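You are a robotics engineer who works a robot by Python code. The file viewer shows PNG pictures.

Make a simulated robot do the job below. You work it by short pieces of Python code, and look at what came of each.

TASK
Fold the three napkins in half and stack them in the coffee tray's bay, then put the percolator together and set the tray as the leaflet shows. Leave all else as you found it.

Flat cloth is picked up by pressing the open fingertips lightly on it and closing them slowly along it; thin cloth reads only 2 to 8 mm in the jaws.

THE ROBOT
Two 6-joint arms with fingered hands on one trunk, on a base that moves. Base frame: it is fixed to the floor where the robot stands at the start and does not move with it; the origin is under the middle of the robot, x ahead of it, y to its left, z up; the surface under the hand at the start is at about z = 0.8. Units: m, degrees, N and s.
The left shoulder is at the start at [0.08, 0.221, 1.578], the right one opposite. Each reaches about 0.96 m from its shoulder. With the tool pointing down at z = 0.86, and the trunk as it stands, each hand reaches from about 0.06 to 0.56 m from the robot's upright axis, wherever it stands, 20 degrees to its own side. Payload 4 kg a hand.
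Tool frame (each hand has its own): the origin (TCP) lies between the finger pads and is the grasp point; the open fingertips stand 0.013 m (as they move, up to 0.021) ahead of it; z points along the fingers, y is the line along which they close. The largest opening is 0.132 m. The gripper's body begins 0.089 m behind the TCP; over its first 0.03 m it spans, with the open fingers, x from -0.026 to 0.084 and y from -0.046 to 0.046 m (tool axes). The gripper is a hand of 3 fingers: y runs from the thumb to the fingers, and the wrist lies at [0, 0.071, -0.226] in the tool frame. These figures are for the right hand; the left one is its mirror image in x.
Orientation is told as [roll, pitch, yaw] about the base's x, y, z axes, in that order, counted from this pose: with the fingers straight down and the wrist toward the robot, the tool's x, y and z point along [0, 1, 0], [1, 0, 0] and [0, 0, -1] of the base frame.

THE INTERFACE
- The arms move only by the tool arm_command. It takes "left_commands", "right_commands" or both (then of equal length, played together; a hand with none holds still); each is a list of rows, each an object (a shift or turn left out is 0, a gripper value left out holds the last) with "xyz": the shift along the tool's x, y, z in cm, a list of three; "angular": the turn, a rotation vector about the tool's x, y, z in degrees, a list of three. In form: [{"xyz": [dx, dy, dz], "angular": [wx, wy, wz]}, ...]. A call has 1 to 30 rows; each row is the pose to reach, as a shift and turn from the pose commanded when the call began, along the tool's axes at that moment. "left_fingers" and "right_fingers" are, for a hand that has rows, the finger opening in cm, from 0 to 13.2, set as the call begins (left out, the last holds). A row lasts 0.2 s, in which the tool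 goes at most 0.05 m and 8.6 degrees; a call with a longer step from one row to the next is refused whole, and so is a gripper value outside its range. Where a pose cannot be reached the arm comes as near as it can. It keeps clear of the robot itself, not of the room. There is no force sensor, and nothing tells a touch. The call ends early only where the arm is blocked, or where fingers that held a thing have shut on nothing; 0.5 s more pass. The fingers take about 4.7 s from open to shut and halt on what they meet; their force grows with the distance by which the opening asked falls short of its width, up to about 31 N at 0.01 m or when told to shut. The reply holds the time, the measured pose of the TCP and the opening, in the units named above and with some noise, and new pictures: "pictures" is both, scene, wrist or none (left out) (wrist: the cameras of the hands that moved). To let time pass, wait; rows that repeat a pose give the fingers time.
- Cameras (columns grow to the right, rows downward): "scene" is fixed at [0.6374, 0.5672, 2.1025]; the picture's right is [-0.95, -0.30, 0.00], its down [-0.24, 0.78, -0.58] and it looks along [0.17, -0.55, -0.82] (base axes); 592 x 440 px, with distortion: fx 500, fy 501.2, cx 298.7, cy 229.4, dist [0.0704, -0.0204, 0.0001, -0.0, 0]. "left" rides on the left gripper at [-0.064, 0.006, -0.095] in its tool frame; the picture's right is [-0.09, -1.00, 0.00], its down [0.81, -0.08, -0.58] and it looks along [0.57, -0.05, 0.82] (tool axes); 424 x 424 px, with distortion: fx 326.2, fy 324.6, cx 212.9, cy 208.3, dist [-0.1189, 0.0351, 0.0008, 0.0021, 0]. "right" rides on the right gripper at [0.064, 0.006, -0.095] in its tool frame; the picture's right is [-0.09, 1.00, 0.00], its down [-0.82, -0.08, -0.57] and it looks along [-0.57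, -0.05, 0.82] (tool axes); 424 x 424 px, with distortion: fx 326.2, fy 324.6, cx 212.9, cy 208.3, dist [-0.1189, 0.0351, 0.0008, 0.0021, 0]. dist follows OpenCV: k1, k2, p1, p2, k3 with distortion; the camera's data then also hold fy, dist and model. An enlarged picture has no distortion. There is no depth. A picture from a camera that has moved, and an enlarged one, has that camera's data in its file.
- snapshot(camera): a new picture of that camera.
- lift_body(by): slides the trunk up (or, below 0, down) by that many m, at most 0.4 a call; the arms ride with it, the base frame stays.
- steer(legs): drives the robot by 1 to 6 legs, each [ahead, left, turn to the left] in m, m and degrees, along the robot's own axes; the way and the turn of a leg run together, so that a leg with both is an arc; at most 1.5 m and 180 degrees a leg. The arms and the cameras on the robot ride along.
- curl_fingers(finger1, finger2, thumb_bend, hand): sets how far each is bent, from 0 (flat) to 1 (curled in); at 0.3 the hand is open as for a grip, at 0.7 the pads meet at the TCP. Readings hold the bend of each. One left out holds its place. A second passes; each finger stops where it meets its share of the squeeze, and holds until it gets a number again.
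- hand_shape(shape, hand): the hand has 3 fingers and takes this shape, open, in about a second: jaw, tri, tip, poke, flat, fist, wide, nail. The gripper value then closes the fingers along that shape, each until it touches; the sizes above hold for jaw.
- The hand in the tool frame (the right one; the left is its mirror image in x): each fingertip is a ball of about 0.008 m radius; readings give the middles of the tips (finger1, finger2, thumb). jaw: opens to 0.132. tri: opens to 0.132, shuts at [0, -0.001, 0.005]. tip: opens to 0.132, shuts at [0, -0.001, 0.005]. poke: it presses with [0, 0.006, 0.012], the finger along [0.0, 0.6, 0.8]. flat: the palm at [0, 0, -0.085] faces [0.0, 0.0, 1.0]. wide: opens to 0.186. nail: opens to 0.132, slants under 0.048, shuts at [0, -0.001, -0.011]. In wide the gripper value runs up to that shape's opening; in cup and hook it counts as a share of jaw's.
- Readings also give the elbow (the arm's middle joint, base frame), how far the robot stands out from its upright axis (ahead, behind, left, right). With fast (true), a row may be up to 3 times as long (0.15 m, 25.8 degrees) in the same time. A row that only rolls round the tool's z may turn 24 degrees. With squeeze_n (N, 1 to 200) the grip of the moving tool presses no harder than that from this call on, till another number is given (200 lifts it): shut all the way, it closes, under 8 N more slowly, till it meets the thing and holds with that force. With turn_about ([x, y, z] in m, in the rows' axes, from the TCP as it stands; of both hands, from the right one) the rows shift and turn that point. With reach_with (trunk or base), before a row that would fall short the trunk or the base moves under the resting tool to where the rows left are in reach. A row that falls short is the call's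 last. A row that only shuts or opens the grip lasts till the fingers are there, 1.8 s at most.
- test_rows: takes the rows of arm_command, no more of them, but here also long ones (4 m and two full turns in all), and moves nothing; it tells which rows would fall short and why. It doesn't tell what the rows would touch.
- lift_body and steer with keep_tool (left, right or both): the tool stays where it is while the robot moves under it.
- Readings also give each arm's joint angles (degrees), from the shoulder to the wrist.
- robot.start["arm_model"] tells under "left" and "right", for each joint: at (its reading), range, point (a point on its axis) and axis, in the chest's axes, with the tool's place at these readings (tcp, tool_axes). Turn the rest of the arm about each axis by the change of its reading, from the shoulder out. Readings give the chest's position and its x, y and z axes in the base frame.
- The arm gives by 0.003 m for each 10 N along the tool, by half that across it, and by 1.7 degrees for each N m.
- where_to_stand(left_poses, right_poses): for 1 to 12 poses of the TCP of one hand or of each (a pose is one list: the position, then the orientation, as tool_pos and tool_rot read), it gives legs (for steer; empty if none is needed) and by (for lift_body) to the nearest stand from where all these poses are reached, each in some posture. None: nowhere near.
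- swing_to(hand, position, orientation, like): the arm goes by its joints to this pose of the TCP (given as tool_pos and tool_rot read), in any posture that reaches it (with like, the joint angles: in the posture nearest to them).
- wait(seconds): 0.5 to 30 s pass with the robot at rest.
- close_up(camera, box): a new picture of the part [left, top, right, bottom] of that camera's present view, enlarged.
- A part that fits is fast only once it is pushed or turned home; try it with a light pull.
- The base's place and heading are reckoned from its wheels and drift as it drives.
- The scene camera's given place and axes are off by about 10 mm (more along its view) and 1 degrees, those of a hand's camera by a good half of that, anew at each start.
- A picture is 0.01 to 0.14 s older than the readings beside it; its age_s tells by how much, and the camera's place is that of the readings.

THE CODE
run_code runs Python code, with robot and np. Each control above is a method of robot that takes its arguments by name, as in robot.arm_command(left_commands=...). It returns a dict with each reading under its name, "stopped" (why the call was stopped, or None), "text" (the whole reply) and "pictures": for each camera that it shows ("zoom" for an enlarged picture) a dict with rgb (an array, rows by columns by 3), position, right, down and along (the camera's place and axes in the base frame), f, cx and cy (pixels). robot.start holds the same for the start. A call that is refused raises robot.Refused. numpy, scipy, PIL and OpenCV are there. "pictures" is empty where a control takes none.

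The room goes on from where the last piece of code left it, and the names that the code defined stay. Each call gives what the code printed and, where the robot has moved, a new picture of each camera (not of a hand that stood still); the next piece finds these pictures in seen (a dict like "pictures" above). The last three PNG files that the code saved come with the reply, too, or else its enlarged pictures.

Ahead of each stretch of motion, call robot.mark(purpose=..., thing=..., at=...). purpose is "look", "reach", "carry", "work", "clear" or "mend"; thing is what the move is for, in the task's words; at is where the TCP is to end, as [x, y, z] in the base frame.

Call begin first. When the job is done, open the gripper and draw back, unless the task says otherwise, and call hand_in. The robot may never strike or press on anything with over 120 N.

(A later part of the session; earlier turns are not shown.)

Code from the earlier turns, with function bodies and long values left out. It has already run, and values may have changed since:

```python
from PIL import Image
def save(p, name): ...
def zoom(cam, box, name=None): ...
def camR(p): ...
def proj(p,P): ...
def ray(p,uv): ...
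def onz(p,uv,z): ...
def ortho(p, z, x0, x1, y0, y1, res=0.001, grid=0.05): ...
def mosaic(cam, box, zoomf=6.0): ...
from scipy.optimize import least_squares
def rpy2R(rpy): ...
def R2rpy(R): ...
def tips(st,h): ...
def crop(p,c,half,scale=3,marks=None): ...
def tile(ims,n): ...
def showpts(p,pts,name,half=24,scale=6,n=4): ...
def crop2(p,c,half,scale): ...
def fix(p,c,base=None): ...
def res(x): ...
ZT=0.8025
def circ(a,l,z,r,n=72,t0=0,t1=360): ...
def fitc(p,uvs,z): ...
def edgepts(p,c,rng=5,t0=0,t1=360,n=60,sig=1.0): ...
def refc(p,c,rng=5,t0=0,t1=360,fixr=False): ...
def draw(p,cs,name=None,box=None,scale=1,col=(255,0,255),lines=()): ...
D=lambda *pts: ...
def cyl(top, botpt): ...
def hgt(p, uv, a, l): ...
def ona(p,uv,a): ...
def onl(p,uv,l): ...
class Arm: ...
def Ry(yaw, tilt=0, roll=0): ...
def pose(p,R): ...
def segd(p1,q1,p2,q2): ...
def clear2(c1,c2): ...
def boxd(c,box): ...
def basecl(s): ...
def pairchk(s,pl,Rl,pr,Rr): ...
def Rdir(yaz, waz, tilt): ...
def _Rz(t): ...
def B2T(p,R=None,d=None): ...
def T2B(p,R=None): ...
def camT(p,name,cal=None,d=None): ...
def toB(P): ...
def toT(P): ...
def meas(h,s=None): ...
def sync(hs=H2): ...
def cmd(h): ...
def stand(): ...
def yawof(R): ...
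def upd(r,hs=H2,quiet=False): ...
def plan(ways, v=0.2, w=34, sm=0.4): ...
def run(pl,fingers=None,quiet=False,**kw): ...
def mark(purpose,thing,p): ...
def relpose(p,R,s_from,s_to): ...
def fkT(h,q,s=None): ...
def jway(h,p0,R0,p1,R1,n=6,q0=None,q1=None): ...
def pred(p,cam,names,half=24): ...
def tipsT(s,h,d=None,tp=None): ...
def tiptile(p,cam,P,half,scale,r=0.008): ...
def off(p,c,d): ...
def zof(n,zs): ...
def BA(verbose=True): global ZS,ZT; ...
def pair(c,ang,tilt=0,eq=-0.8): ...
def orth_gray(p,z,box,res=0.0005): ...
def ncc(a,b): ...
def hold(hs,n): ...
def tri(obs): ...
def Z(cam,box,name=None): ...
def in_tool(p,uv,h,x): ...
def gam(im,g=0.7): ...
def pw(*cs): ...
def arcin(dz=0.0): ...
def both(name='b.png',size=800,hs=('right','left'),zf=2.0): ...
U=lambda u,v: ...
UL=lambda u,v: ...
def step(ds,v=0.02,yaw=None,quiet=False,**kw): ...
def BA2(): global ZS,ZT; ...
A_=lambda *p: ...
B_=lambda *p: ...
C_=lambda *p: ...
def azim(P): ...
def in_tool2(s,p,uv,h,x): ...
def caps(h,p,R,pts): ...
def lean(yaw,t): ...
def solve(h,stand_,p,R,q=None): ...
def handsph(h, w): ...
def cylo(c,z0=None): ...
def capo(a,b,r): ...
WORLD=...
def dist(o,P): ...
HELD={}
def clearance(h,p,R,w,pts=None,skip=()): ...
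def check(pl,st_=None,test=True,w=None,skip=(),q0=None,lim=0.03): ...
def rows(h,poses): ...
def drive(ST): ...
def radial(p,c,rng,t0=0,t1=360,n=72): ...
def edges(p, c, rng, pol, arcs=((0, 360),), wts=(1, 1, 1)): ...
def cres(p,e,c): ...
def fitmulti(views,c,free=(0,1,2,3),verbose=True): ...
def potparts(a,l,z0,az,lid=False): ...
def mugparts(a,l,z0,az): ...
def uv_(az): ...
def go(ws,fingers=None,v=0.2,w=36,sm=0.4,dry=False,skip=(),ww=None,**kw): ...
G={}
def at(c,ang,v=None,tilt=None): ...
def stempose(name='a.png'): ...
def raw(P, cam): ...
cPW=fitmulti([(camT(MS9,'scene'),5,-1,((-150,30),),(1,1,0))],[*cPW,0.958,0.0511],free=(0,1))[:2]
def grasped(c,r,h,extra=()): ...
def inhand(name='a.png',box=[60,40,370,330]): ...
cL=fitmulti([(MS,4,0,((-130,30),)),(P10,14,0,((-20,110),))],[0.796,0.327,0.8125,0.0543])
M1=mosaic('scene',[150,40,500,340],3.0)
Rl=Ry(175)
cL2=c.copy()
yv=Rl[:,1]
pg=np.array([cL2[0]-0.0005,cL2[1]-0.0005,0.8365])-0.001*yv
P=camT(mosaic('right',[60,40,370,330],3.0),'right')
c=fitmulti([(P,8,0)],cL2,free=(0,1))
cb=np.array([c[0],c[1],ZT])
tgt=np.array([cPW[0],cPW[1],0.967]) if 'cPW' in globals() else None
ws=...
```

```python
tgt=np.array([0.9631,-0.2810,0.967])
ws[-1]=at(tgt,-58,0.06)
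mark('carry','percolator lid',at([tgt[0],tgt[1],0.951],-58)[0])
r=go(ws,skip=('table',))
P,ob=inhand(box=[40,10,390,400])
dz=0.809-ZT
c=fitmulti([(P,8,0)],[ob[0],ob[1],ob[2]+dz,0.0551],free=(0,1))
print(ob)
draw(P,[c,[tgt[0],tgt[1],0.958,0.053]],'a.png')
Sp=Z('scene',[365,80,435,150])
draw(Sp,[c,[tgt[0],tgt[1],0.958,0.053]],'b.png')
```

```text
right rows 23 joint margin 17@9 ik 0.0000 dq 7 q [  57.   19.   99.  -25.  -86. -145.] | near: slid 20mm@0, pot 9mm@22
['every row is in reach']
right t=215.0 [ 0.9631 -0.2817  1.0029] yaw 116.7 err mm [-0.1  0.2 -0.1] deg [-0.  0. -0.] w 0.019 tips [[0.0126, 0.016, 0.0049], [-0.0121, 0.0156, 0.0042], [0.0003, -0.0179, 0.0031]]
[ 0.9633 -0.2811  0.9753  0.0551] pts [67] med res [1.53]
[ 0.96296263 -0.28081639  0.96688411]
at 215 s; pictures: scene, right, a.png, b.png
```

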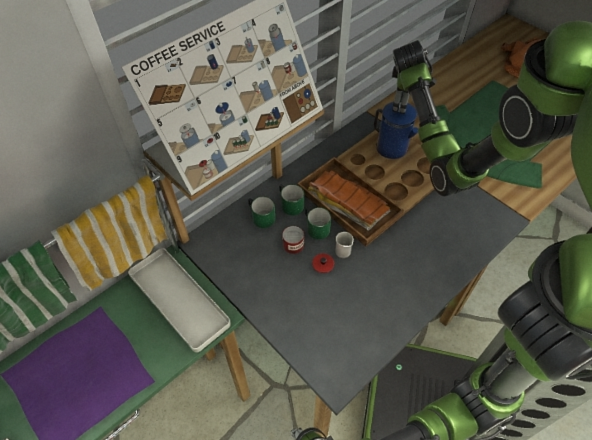

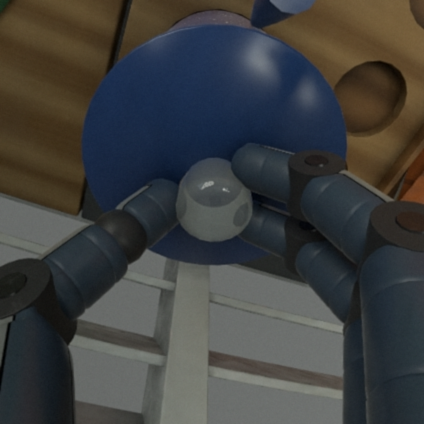

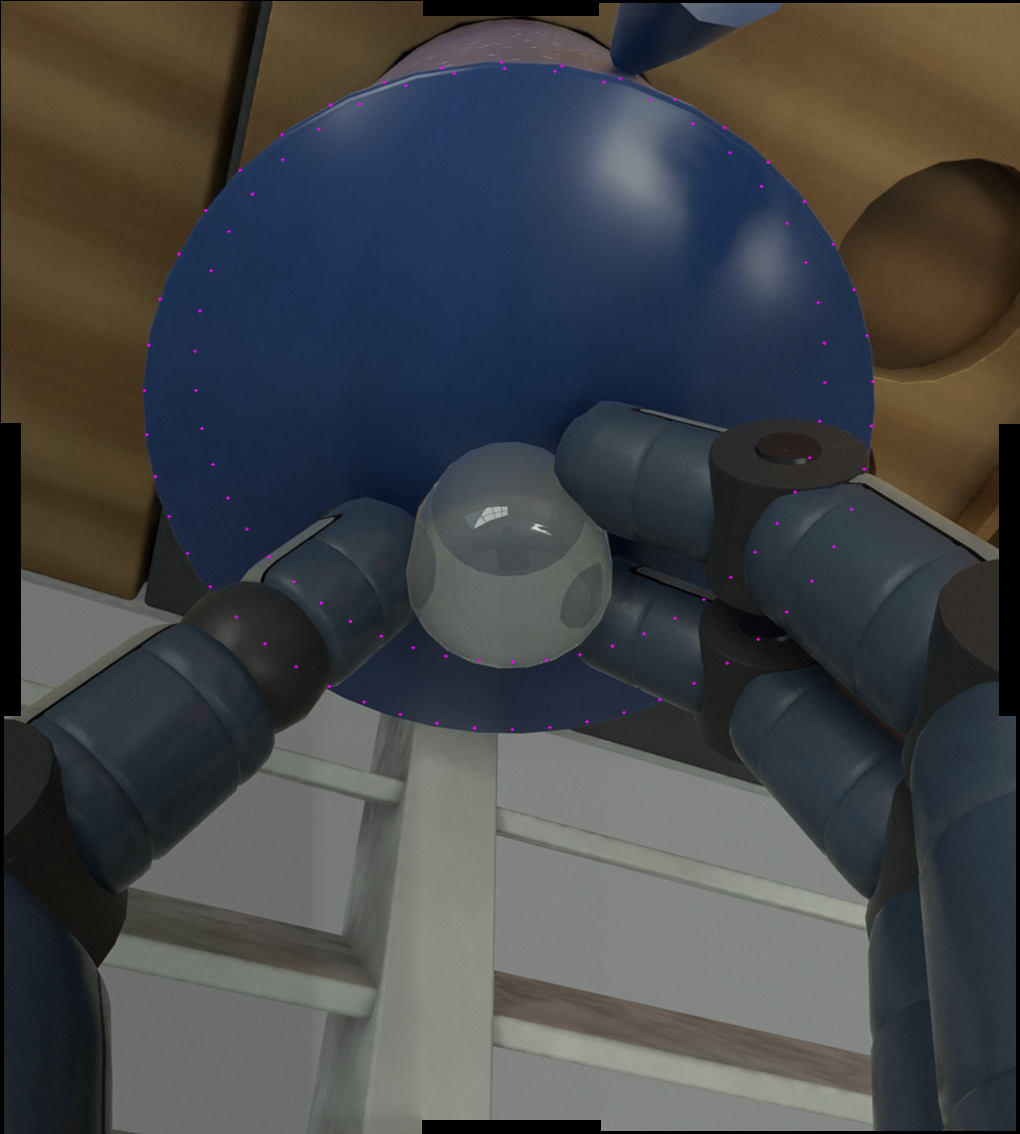

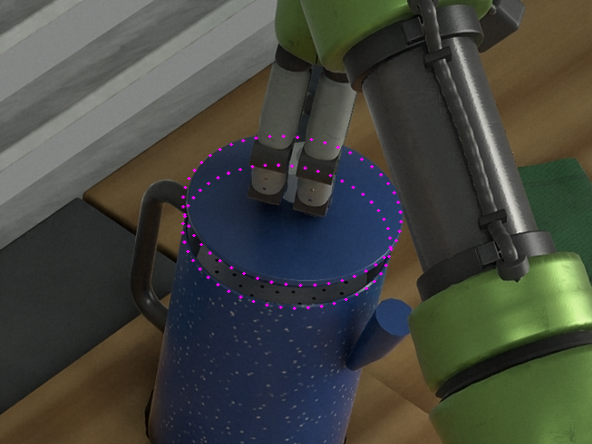

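```python
r=go([at([tgt[0],tgt[1],0.9515],-58)],v=0.025,skip=('pot',))
P,ob=inhand(box=[40,10,390,400])
c=fitmulti([(P,8,0)],[ob[0],ob[1],ob[2]+dz,0.0551],free=(0,1))
print(ob)
draw(P,[c],'a.png')
Sp=Z('scene',[365,80,435,150],'b.png')
```

```text
right rows 6 joint margin 27@0 ik 0.0000 dq 1 q [  57.   18.   98.  -25.  -84. -144.] | near: 
['every row is in reach']
right t=216.4 [ 0.9634 -0.2814  0.99  ] yaw 116.7 err mm [0.2 0.5 2.5] deg [ 0.1 -0.1 -0. ] w 0.0193 tips [[0.012, 0.0143, 0.0042], [-0.0121, 0.0156, 0.0042], [0.0003, -0.0179, 0.0031]]
[ 0.9635 -0.2809  0.9624  0.0551] pts [67] med res [2.07]
[ 0.9633468  -0.28056116  0.95398334]
at 216 s; pictures: scene, right, a.png, b.png
```

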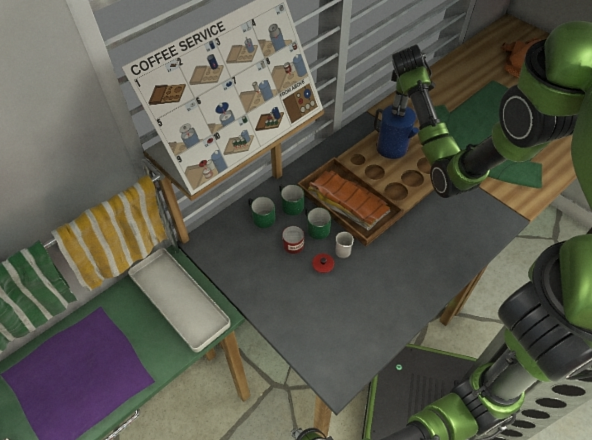

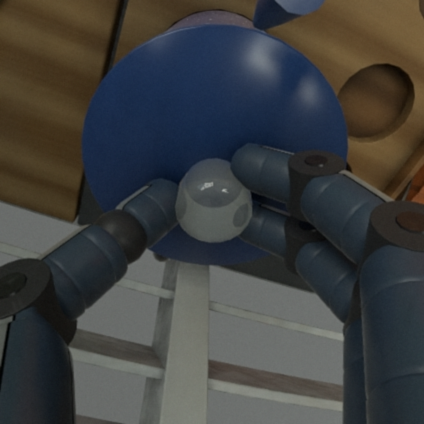

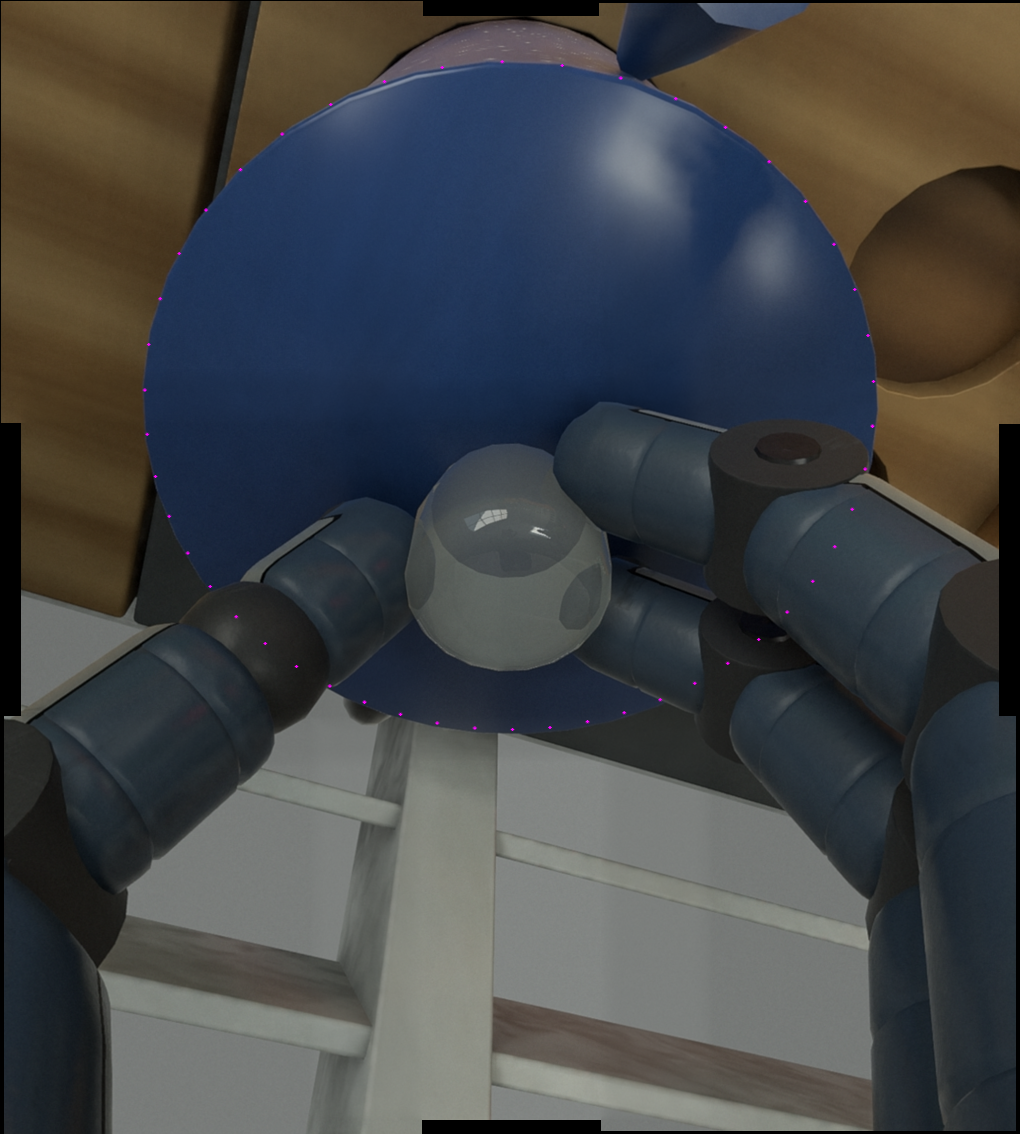

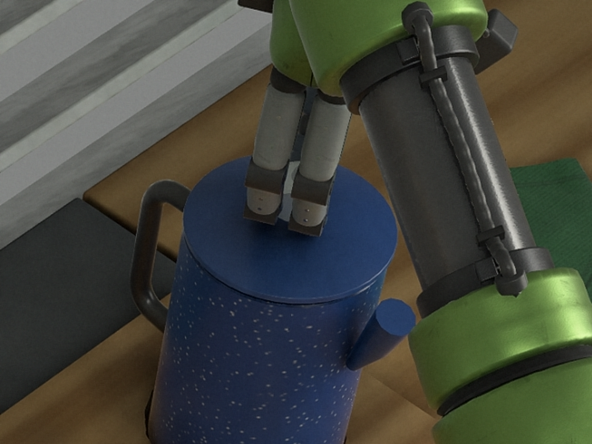

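```python
M=mosaic('scene',[378,98,418,138],14.0)
Image.fromarray(gam(M['rgb'])).save('a.png')
Mt=camT(M,'scene')
draw(Mt,[[0.9633,-0.2810,0.9624,0.0551],[0.9631,-0.2810,0.958,0.053]],'b.png')
print(M['rgb'].shape)
```

```text
(558, 592, 3)
at 216 s; pictures: a.png, b.png
```

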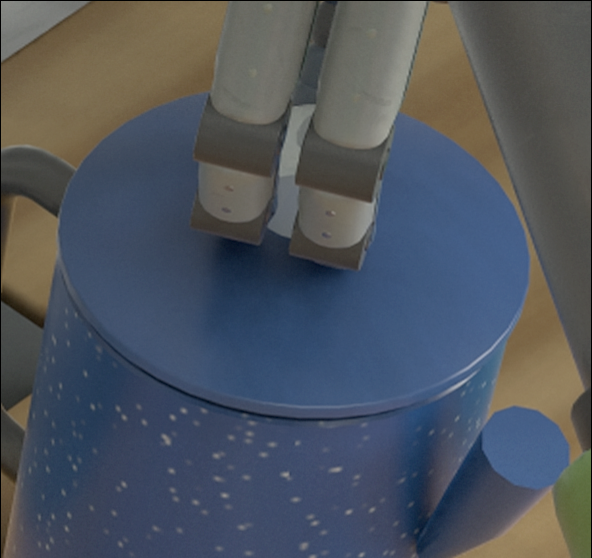

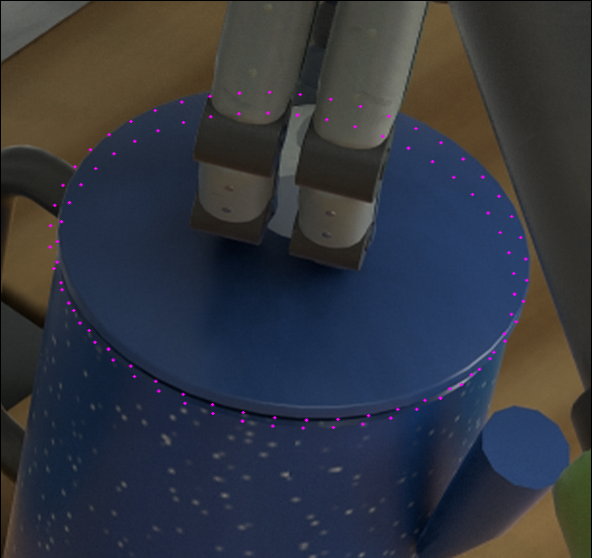

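```python
def cropP(Pt,ctr,half,name=None,scale=6):
    q=proj(Pt,toB([ctr]))[0]
    box=[q[0]-half,q[1]-half,q[0]+half,q[1]+half]
    return draw(Pt,[],name,box,scale)
M1t=camT(M1,'scene')
im1=cropP(M1t,[0.963,-0.281,0.955],70,scale=6)
Image.fromarray(gam(im1)).save('a.png')
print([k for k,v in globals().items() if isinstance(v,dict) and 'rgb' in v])
```

```text
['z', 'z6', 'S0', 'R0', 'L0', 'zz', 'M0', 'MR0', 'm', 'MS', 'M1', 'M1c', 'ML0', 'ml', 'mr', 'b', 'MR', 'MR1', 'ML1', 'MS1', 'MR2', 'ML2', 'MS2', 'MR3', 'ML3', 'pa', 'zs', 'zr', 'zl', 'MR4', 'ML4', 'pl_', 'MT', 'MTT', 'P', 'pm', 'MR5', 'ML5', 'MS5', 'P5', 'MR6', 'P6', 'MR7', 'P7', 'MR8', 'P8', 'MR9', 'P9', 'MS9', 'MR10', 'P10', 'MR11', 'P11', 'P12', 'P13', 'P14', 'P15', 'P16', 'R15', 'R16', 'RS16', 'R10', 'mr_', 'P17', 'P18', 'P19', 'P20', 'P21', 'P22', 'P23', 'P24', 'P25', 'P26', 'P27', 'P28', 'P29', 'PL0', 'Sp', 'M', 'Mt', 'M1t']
at 216 s; pictures: a.png
```

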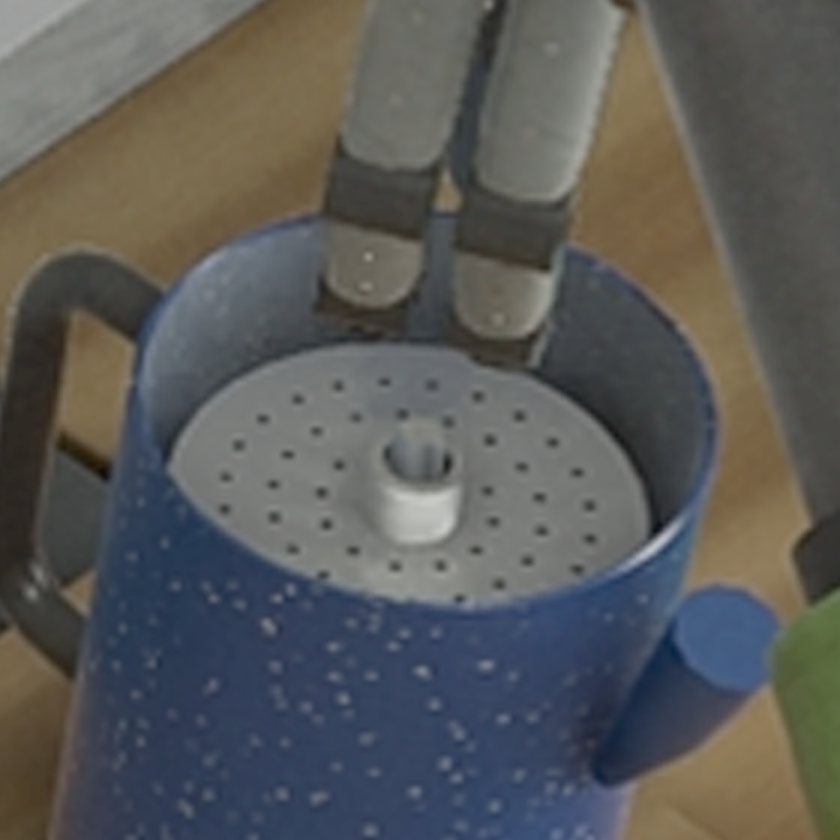

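```python
mark('work','percolator lid',at([tgt[0],tgt[1],0.951],-58)[0])
r=go([at([tgt[0],tgt[1],0.9470],-58)],v=0.01,skip=('pot',))
P,ob=inhand(box=[40,10,390,400])
c=fitmulti([(P,8,0)],[ob[0],ob[1],ob[2]+dz,0.0551],free=(0,1,2))
print(ob)
draw(P,[c],'a.png')
M2=mosaic('scene',[378,98,418,138],14.0)
Image.fromarray(gam(np.hstack([M['rgb'],M2['rgb']]))).save('b.png')
```

```text
right rows 5 joint margin 28@0 ik 0.0000 dq 1 q [  57.   18.   98.  -25.  -84. -144.] | near: 
['every row is in reach']
right t=217.6 [ 0.9635 -0.2812  0.9863] yaw 116.8 err mm [0.3 0.7 3.3] deg [ 0.2 -0.1 -0.1] w 0.0195 tips [[0.012, 0.0143, 0.0042], [-0.0121, 0.0156, 0.0042], [0.0003, -0.0179, 0.0031]]
[ 0.9635 -0.2806  0.96    0.0551] pts [66] med res [0.78]
[ 0.96349913 -0.28043214  0.95028212]
at 218 s; pictures: scene, right, a.png, b.png
```

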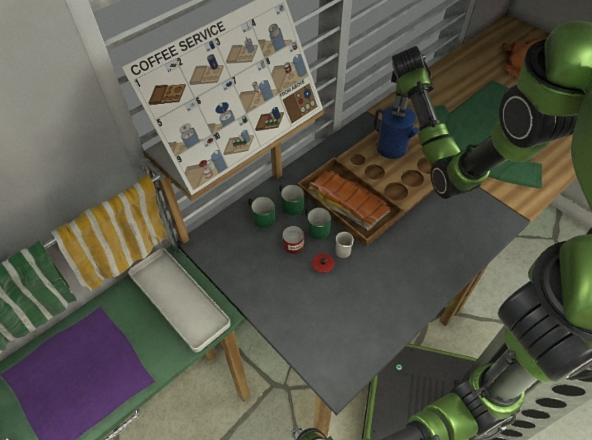

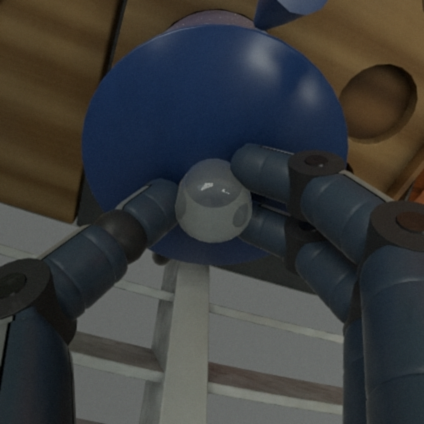

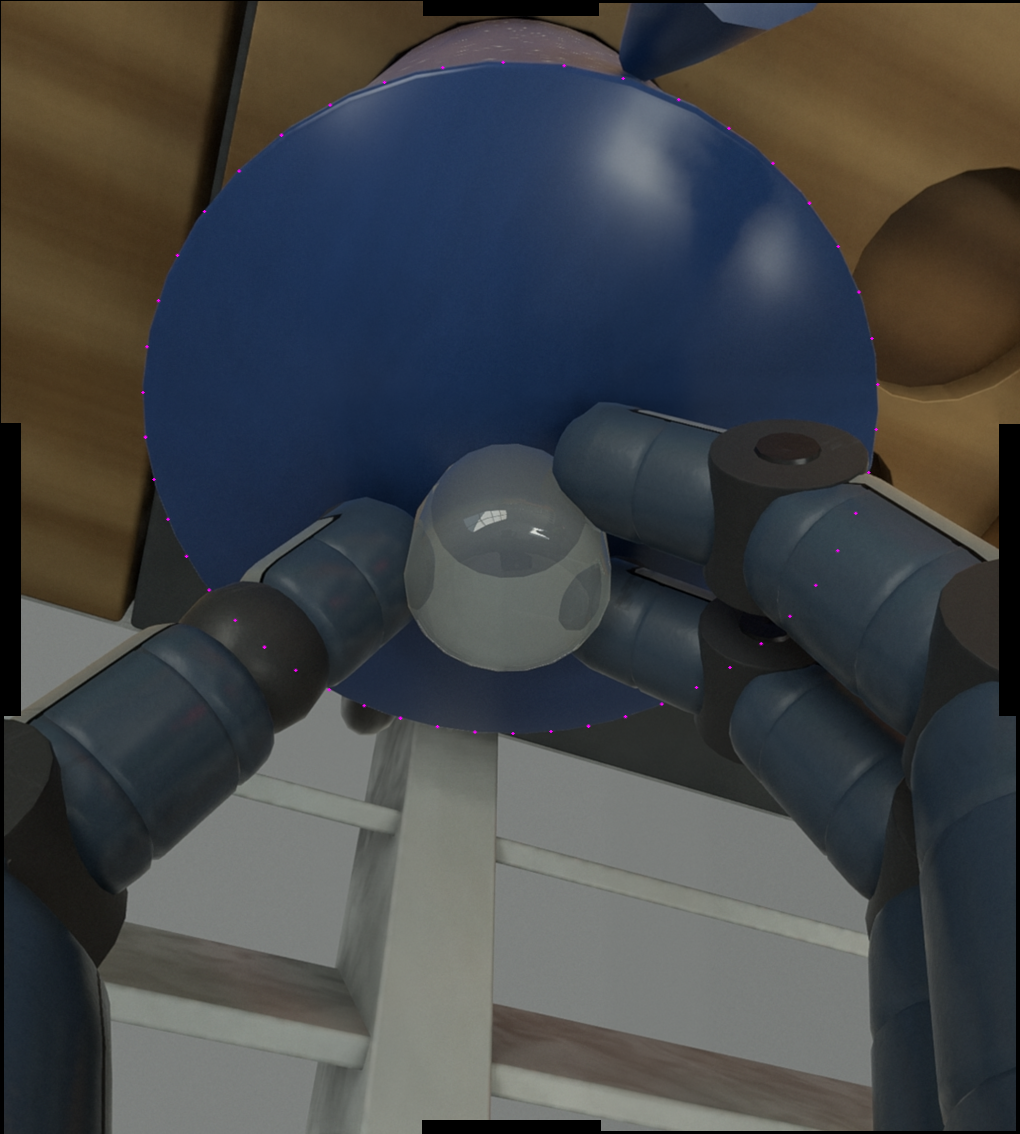

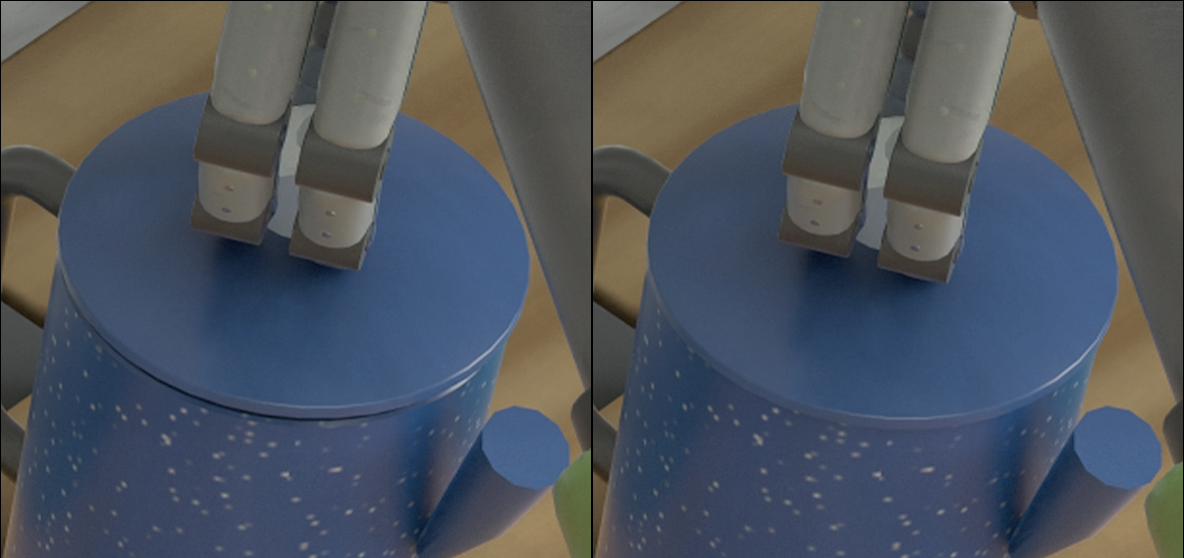

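```python
r=go([at([tgt[0],tgt[1],0.9430],-58)],v=0.012,skip=('pot',))
P,ob=inhand(box=[40,10,390,400])
c=fitmulti([(P,8,0)],[ob[0],ob[1],ob[2]+dz,0.0551],free=(0,1,2))
print(ob)
M3=mosaic('scene',[378,98,418,138],14.0)
Image.fromarray(gam(np.hstack([M2['rgb'],M3['rgb']]))).save('b.png')
```

```text
right rows 4 joint margin 28@0 ik 0.0000 dq 1 q [  57.   18.   97.  -25.  -83. -144.] | near: 
['every row is in reach']
right t=219.0 [ 0.9635 -0.2807  0.985 ] yaw 116.8 err mm [0.3 1.1 6. ] deg [ 0.3 -0.2 -0.1] w 0.0197 tips [[0.0121, 0.0148, 0.0039], [-0.0121, 0.0156, 0.0042], [0.0003, -0.0179, 0.0031]]
[ 0.9634 -0.2806  0.9594  0.0551] pts [68] med res [0.75]
[ 0.96356204 -0.28001317  0.94898168]
at 220 s; pictures: scene, b.png
```

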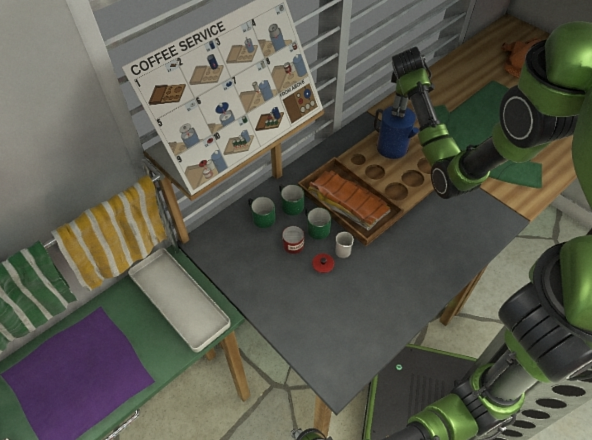

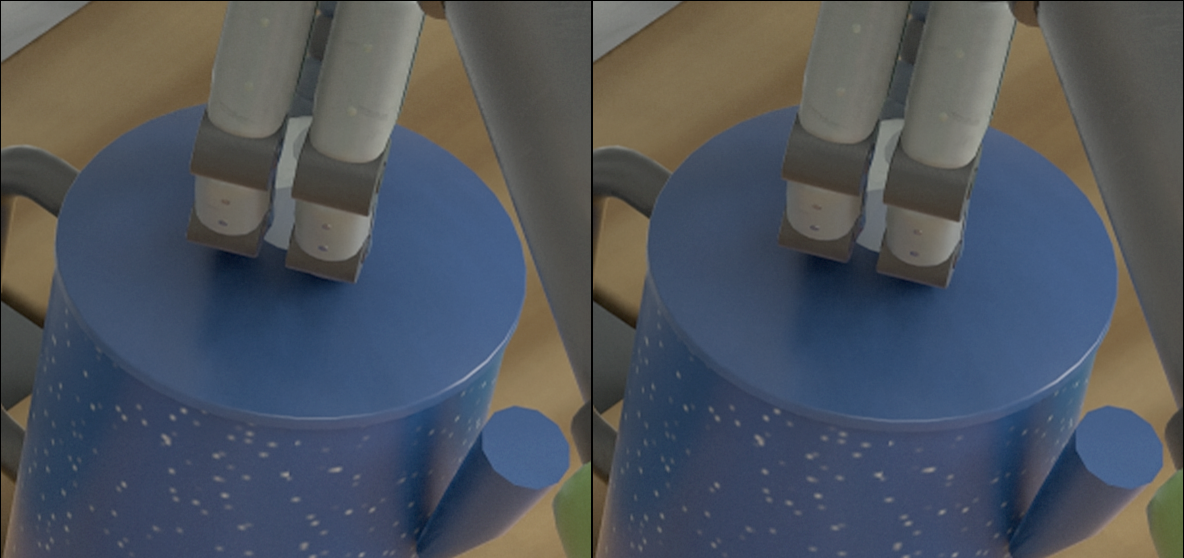

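```python
p,R=cmd('right')
r=go([([p[0],p[1],0.9875],R)],v=0.02,skip=('pot',))
P,ob=inhand(box=[40,10,390,400])
c=fitmulti([(P,8,0)],[ob[0],ob[1],ob[2]+dz,0.0551],free=(0,1,2))
print(ob)
M4=mosaic('scene',[378,98,418,138],14.0)
Image.fromarray(gam(np.hstack([M3['rgb'],M4['rgb']]))).save('b.png')
```

```text
right rows 5 joint margin 28@4 ik 0.0000 dq 2 q [  57.   18.   98.  -25.  -84. -144.] | near: 
['every row is in reach']
right t=221.2 [ 0.9638 -0.2815  0.9865] yaw 116.7 err mm [ 0.6  0.4 -1. ] deg [-0.1  0.   0. ] w 0.0197 tips [[0.0121, 0.0161, 0.0048], [-0.0121, 0.0156, 0.0042], [0.0003, -0.0179, 0.0031]]
[ 0.9641 -0.281   0.9601  0.0551] pts [67] med res [0.67]
[ 0.9636426  -0.28059175  0.95048555]
at 221 s; pictures: scene, b.png
```

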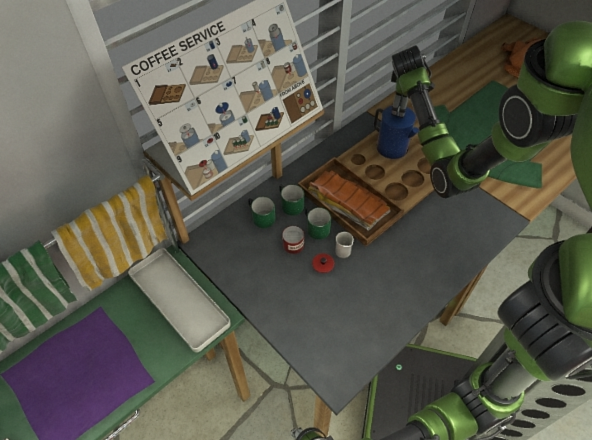

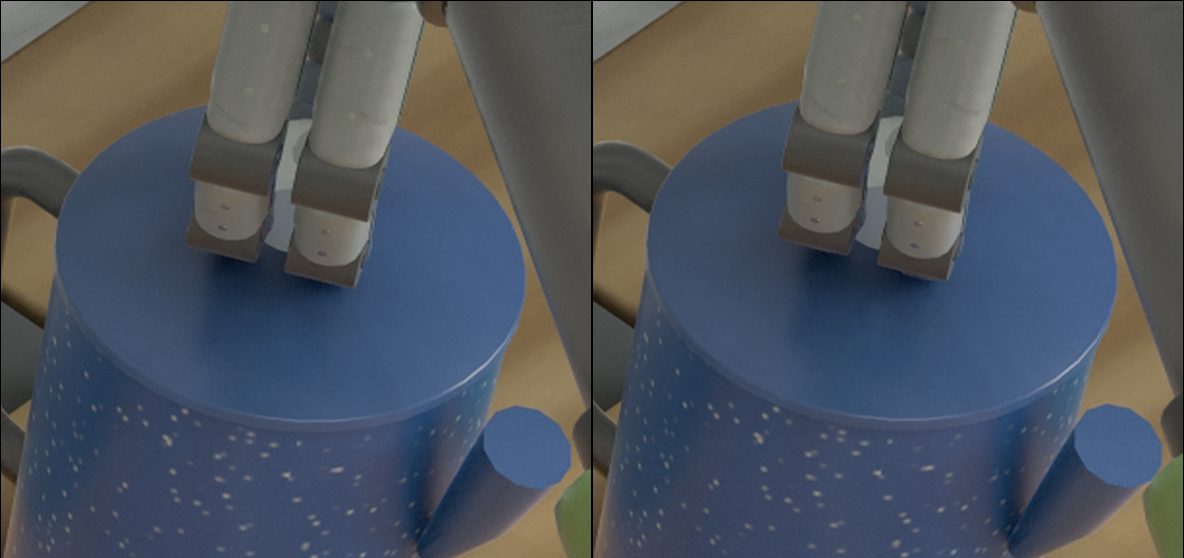

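```python
MC=camT(mosaic('scene',[325,222,365,266],14.0),'scene')
print(WORLD['cream'],WORLD['sugar'],WORLD['slid'])
cr=[0.7885,0.140,0.865,0.026]
im=draw(MC,[cr,[cr[0],cr[1],ZT,0.0235]])
MSg=camT(mosaic('scene',[273,217,313,261],14.0),'scene')
im2=draw(MSg,[[0.907,0.238,0.858,0.032],[0.907,0.238,ZT,0.032]])
Image.fromarray(np.hstack([im,im2])).save('a.png')
```

```text
[('c', np.float64(0.7885254445968554), np.float64(0.1399819987176001), np.float64(0.026729828555335084), np.float64(0.8008089280557876), np.float64(0.8633089280557876))] [('c', np.float64(0.9068267274149104), np.float64(0.23763640956354343), np.float64(0.032223458561706685), np.float64(0.8008089280557876), np.float64(0.8563089280557876))] [('c', np.float64(0.7949843040083305), np.float64(0.21875628577503775), 0.033, np.float64(0.8008089280557876), 0.811), ('c', np.float64(0.7949843040083305), np.float64(0.21875628577503775), 0.009, np.float64(0.8008089280557876), 0.826)]
at 221 s; pictures: a.png
```

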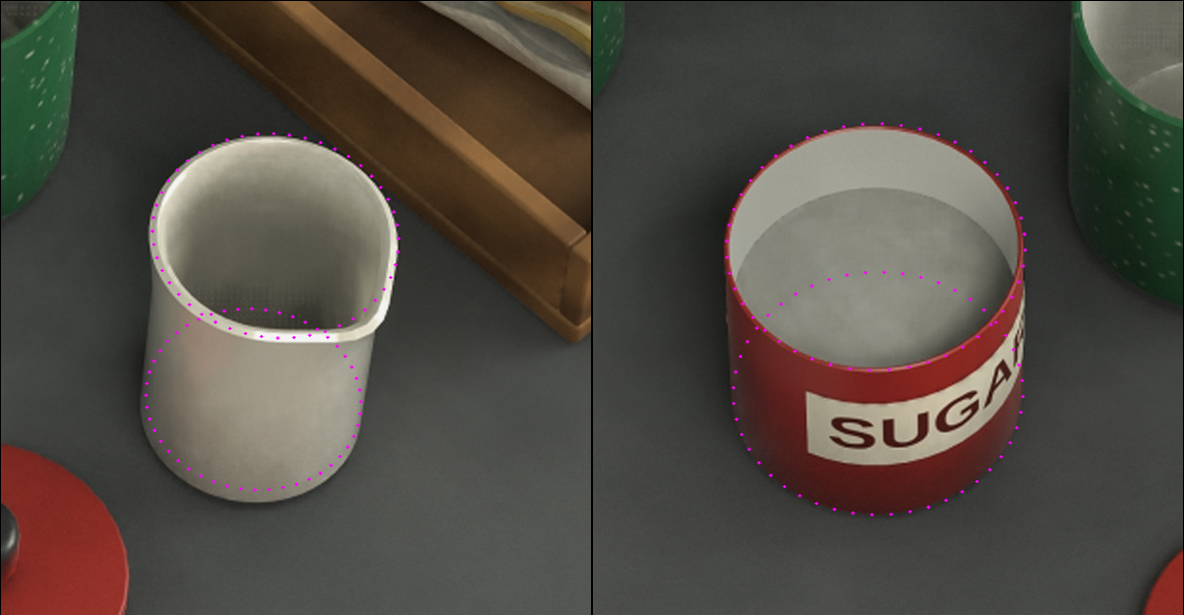

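```python
HELD.clear()
WORLD['pot']=potparts(0.9634,-0.2808,0.8085,0,lid=True)
p,R=cmd('right')
mark('clear','percolator lid',[p[0],p[1],1.02])
r=run(hold(['right'],2),fingers=3.4)
Rc=Ry(115)
pc=np.array([0.787,0.141,0.0])
ws=[([p[0],p[1],1.015],R,0.1),([0.93,-0.21,1.025],Ry(116.5)),([0.84,0.03,0.97],Ry(116)),([0.792,0.132,0.925],Ry(115)),([pc[0],pc[1],0.895],Rc,0.1)]
pl=go(ws,fingers=7.2,dry=True)
```

```text
right t=222.6 [ 0.9635 -0.2814  0.9875] yaw 116.7 err mm [0.3 0.4 0. ] deg [-0. -0. -0.] w 0.0356 tips [[0.013, 0.0252, 0.0062], [-0.0122, 0.0239, 0.005], [0.0, -0.0275, 0.0038]]
right rows 17 joint margin 0@13 ik 0.0000 dq 6 q [  -8.   -3.  109.  -42. -113.  -87.] | near: cream 23mm@16, pot 11mm@2
['every row is in reach']
at 223 s; pictures: scene, right
```

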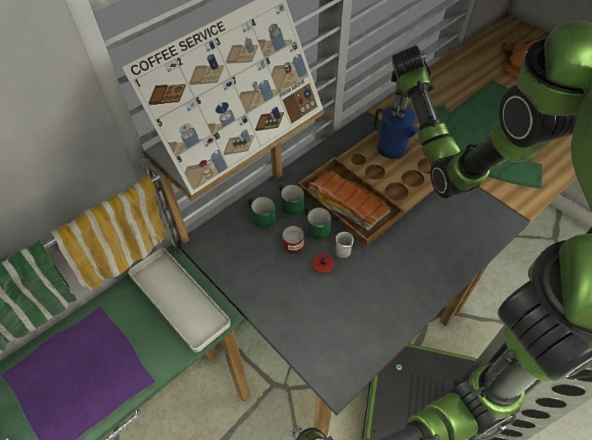

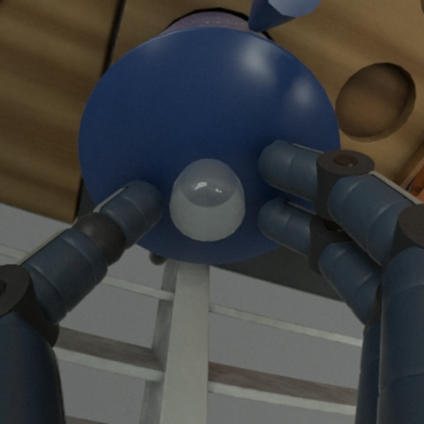

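```python
s=stand()
for yaw in (112,118,124,130,136):
  for ln in (0,8):
    o=[]
    for p_ in ([0.787,0.141,0.855],[0.787,0.141,0.895],[0.80,0.12,0.93],[0.85,0.03,0.95],[1.0052,-0.1524,0.89],[1.0052,-0.1524,0.862]):
        q,e,m,pts=solve('right',s,np.array(p_),lean(yaw,ln),np.array([-8,-3,109,-42,-113,-87.]) if p_[0]<0.9 else np.array([40,18,98,-25,-84,-140.]))
        o.append(round(m))
    cl=clearance('right',np.array(p_),lean(yaw,ln),0.062,pts,())
    print(yaw,ln,o,{k:round(v*1000) for k,v in cl.items() if v<0.05})
```

```text
112 0 [5, 0, -2, 6, 34, 38] {'table': 48, 'tray': 22, 'pot': 34}
112 8 [1, -4, -6, 1, 30, 34] {'table': 47, 'tray': 21, 'pot': 40}
118 0 [9, 4, 2, 10, 38, 42] {'table': 48, 'tray': 23, 'pot': 32}
118 8 [4, -1, -3, 5, 33, 37] {'table': 47, 'tray': 22, 'pot': 38}
124 0 [12, 7, 6, 14, 41, 44] {'table': 48, 'tray': 23, 'pot': 26}
124 8 [7, 2, 0, 8, 36, 40] {'table': 47, 'tray': 23, 'pot': 33}
130 0 [16, 11, 9, 17, 36, 38] {'table': 48, 'tray': 24, 'pot': 19}
130 8 [11, 6, 4, 12, 35, 38] {'table': 47, 'tray': 24, 'pot': 29}
136 0 [20, 15, 13, 21, 29, 31] {'table': 48, 'tray': 26, 'pot': 13}
136 8 [14, 9, 7, 15, 29, 32] {'table': 47, 'tray': 25, 'pot': 24}
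at 223 s; pictures: none, as the robot has not moved
```

```python
Rc=Ry(122)
p,R=cmd('right')
ws=[([p[0],p[1],1.018],R,0.1),([0.93,-0.21,1.028],Ry(119)),([0.845,0.03,0.965],Ry(122)),([0.797,0.128,0.918],Ry(122)),([pc[0],pc[1],0.893],Rc,0.1)]
mark('reach','creamer',[pc[0],pc[1],0.853])
r=go(ws,fingers=7.2)
PC=camT(mosaic('right',[30,10,400,380],2.5),'right')
c=fitmulti([(PC,10,0),(MC,5,0)],[0.7885,0.140,0.866,0.0255])
draw(PC,[c,[c[0],c[1],ZT,0.024]],'a.png')
```

```text
right rows 17 joint margin 6@14 ik 0.0000 dq 6 q [  -8.   -5.  110.  -42. -109.  -92.] | near: cream 21mm@16, pot 14mm@2
['every row is in reach']
right t=227.3 [0.787  0.1418 0.8933] yaw 121.8 err mm [-0.   0.8  0.3] deg [-0.2 -0.   0.2] w 0.0707 tips [[0.0123, 0.0422, 0.005], [-0.0125, 0.0438, 0.0058], [0.0004, -0.0453, 0.0037]]
[0.7886 0.1407 0.8646 0.0263] pts [52, 71] med res [1.99, 0.24]
at 227 s; pictures: scene, right, a.png
```

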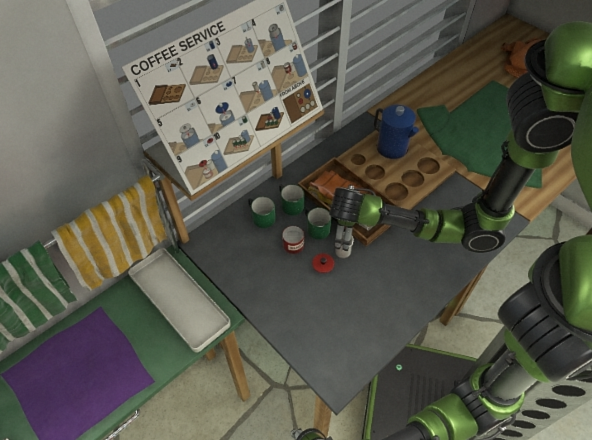

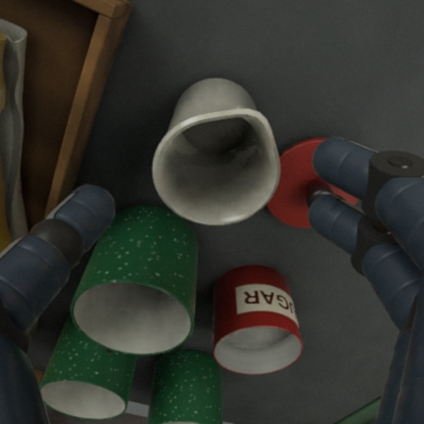

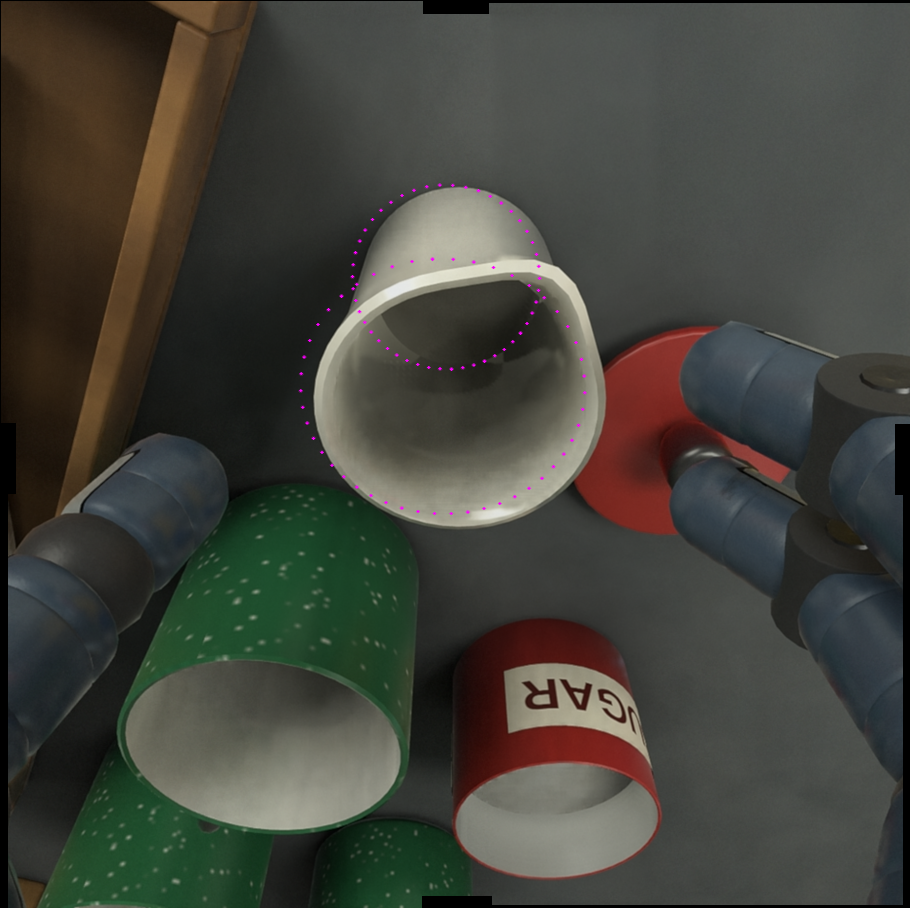

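```python
def fitpts(views,c,free=(0,1,2,3)):
    c=np.array(c,float); fr=list(free)
    def f(x): cc=c.copy(); cc[fr]=x; return np.concatenate([cres(v[0],np.array(v[1],float),cc) for v in views])
    s=least_squares(f,c[fr],x_scale=0.001); c[fr]=s.x; print(c.round(4),np.round(s.fun,1)); return c
hp=[(314,395),(325,452),(365,500),(420,524),(470,528),(530,513),(580,475),(603,420),(330,345)]
sp=[(149,235),(160,190),(200,150),(265,135),(330,150),(380,190),(397,235),(165,283),(205,318)]
cC=fitpts([(PC,hp),(MC,sp)],[0.787,0.142,0.866,0.026])
im=draw(PC,[cC,[cC[0],cC[1],ZT+0.002,0.0242]],None,[280,150,640,560],2)
im2=draw(MC,[cC,[cC[0],cC[1],ZT+0.002,0.0242]],None,[100,110,460,520],2)
Image.fromarray(np.hstack([im,im2])).save('a.png')
```

```text
[0.7867 0.1435 0.8706 0.0259] [ 0.9  2.1  2.4  0.7  0.   0.5  1.3 -1.7 -1.4 -0.5 -1.6 -1.2 -2.4 -2.4
  0.2  1.9  0.8 -0.1]
at 227 s; pictures: a.png
```

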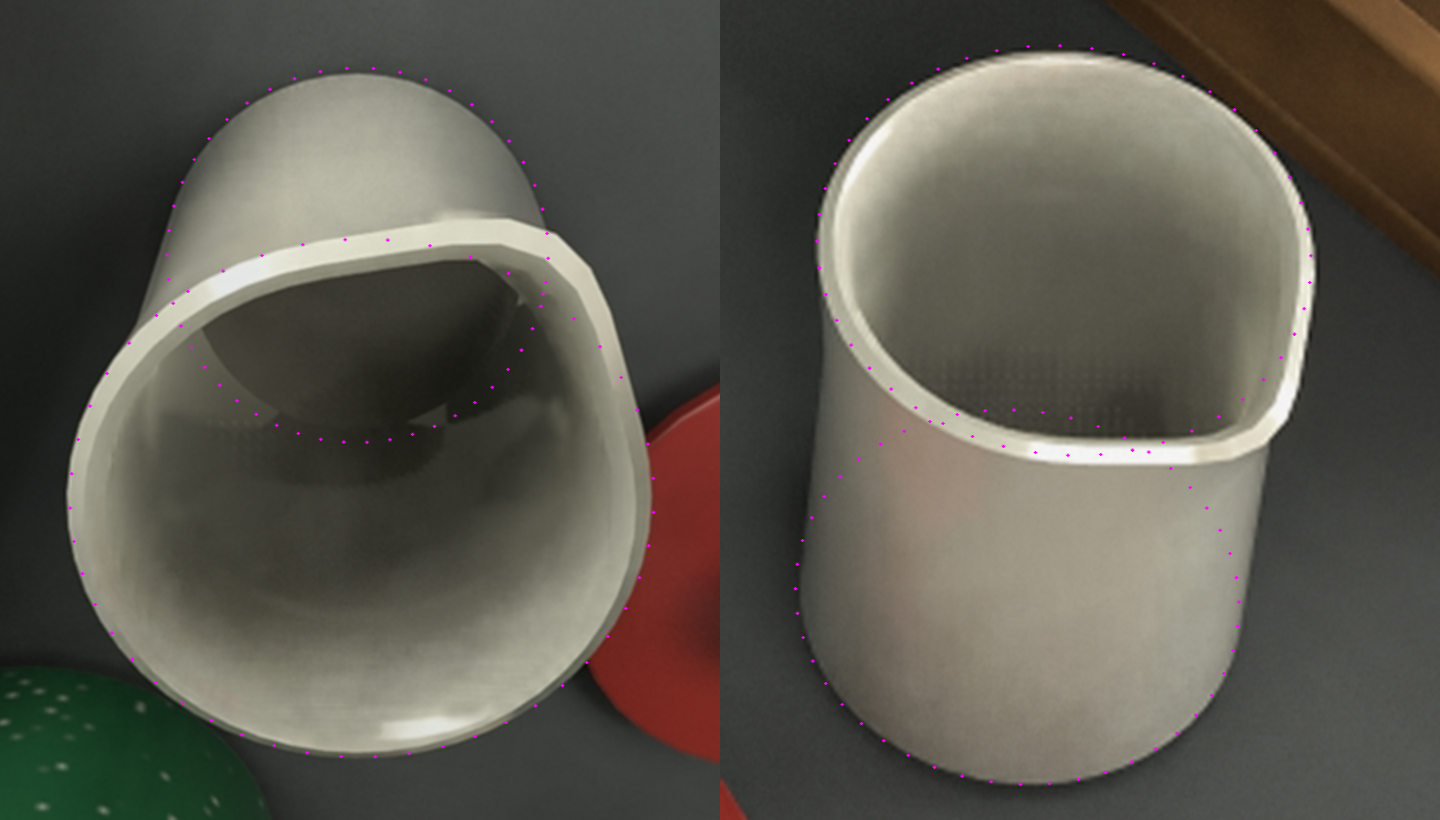

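```python
lip=onz(PC,np.array([[569,272.]]),0.8706)[0]; d=lip[:2]-cC[:2]; print('lip',np.degrees(np.arctan2(d[1],d[0])),np.hypot(*d))
lip=onz(MC,np.array([[(1275-720)/2+100,437/2+110.]]),0.8706)[0]; d=lip[:2]-cC[:2]; print('lip',np.degrees(np.arctan2(d[1],d[0])),np.hypot(*d))
hs=[(453,815),(470,850),(510,872),(560,879),(620,866),(652,840),(661,815),(640,780),(570,762),(490,776)]
ss=[(725-592,245),(740-592,190),(800-592,139),(872-592,125),(950-592,143),(1005-592,192),(1023-592,248),(1000-592,313),(940-592,360),(870-592,372),(790-592,350),(740-592,300)]
cS=fitpts([(PC,hs),(MSg,ss)],[0.907,0.238,0.86,0.032])
cS=fitmulti([(PC,4,0),(MSg,4,0)],cS)
MMC=camT(mosaic('scene',[297,198,341,246],12.0),'scene')
im=draw(PC,[cS,[cS[0],cS[1],ZT,cS[3]]],None,[400,580,720,900],2)
im2=draw(MSg,[cS,[cS[0],cS[1],ZT,cS[3]]],None,[80,100,520,540],640/440)
Image.fromarray(np.hstack([im,im2[:640]])).save('a.png')
Image.fromarray(MMC['rgb']).save('b.png')
```

```text
lip 172.89196447369864 0.030713770839153814
lip 178.3136636038747 0.031482882612750965
[0.907  0.2386 0.8581 0.0319] [ 1.9 -3.  -1.   1.5  2.3 -0.3 -1.6 -1.3 -2.3  1.1 -0.7  1.8  1.7 -0.4
 -1.1 -1.4  0.6  0.6  2.2  1.1 -0.3 -1.8]
[0.9074 0.2385 0.858  0.0312] pts [72, 72] med res [0.61, 0.55]
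at 227 s; pictures: a.png, b.png
```

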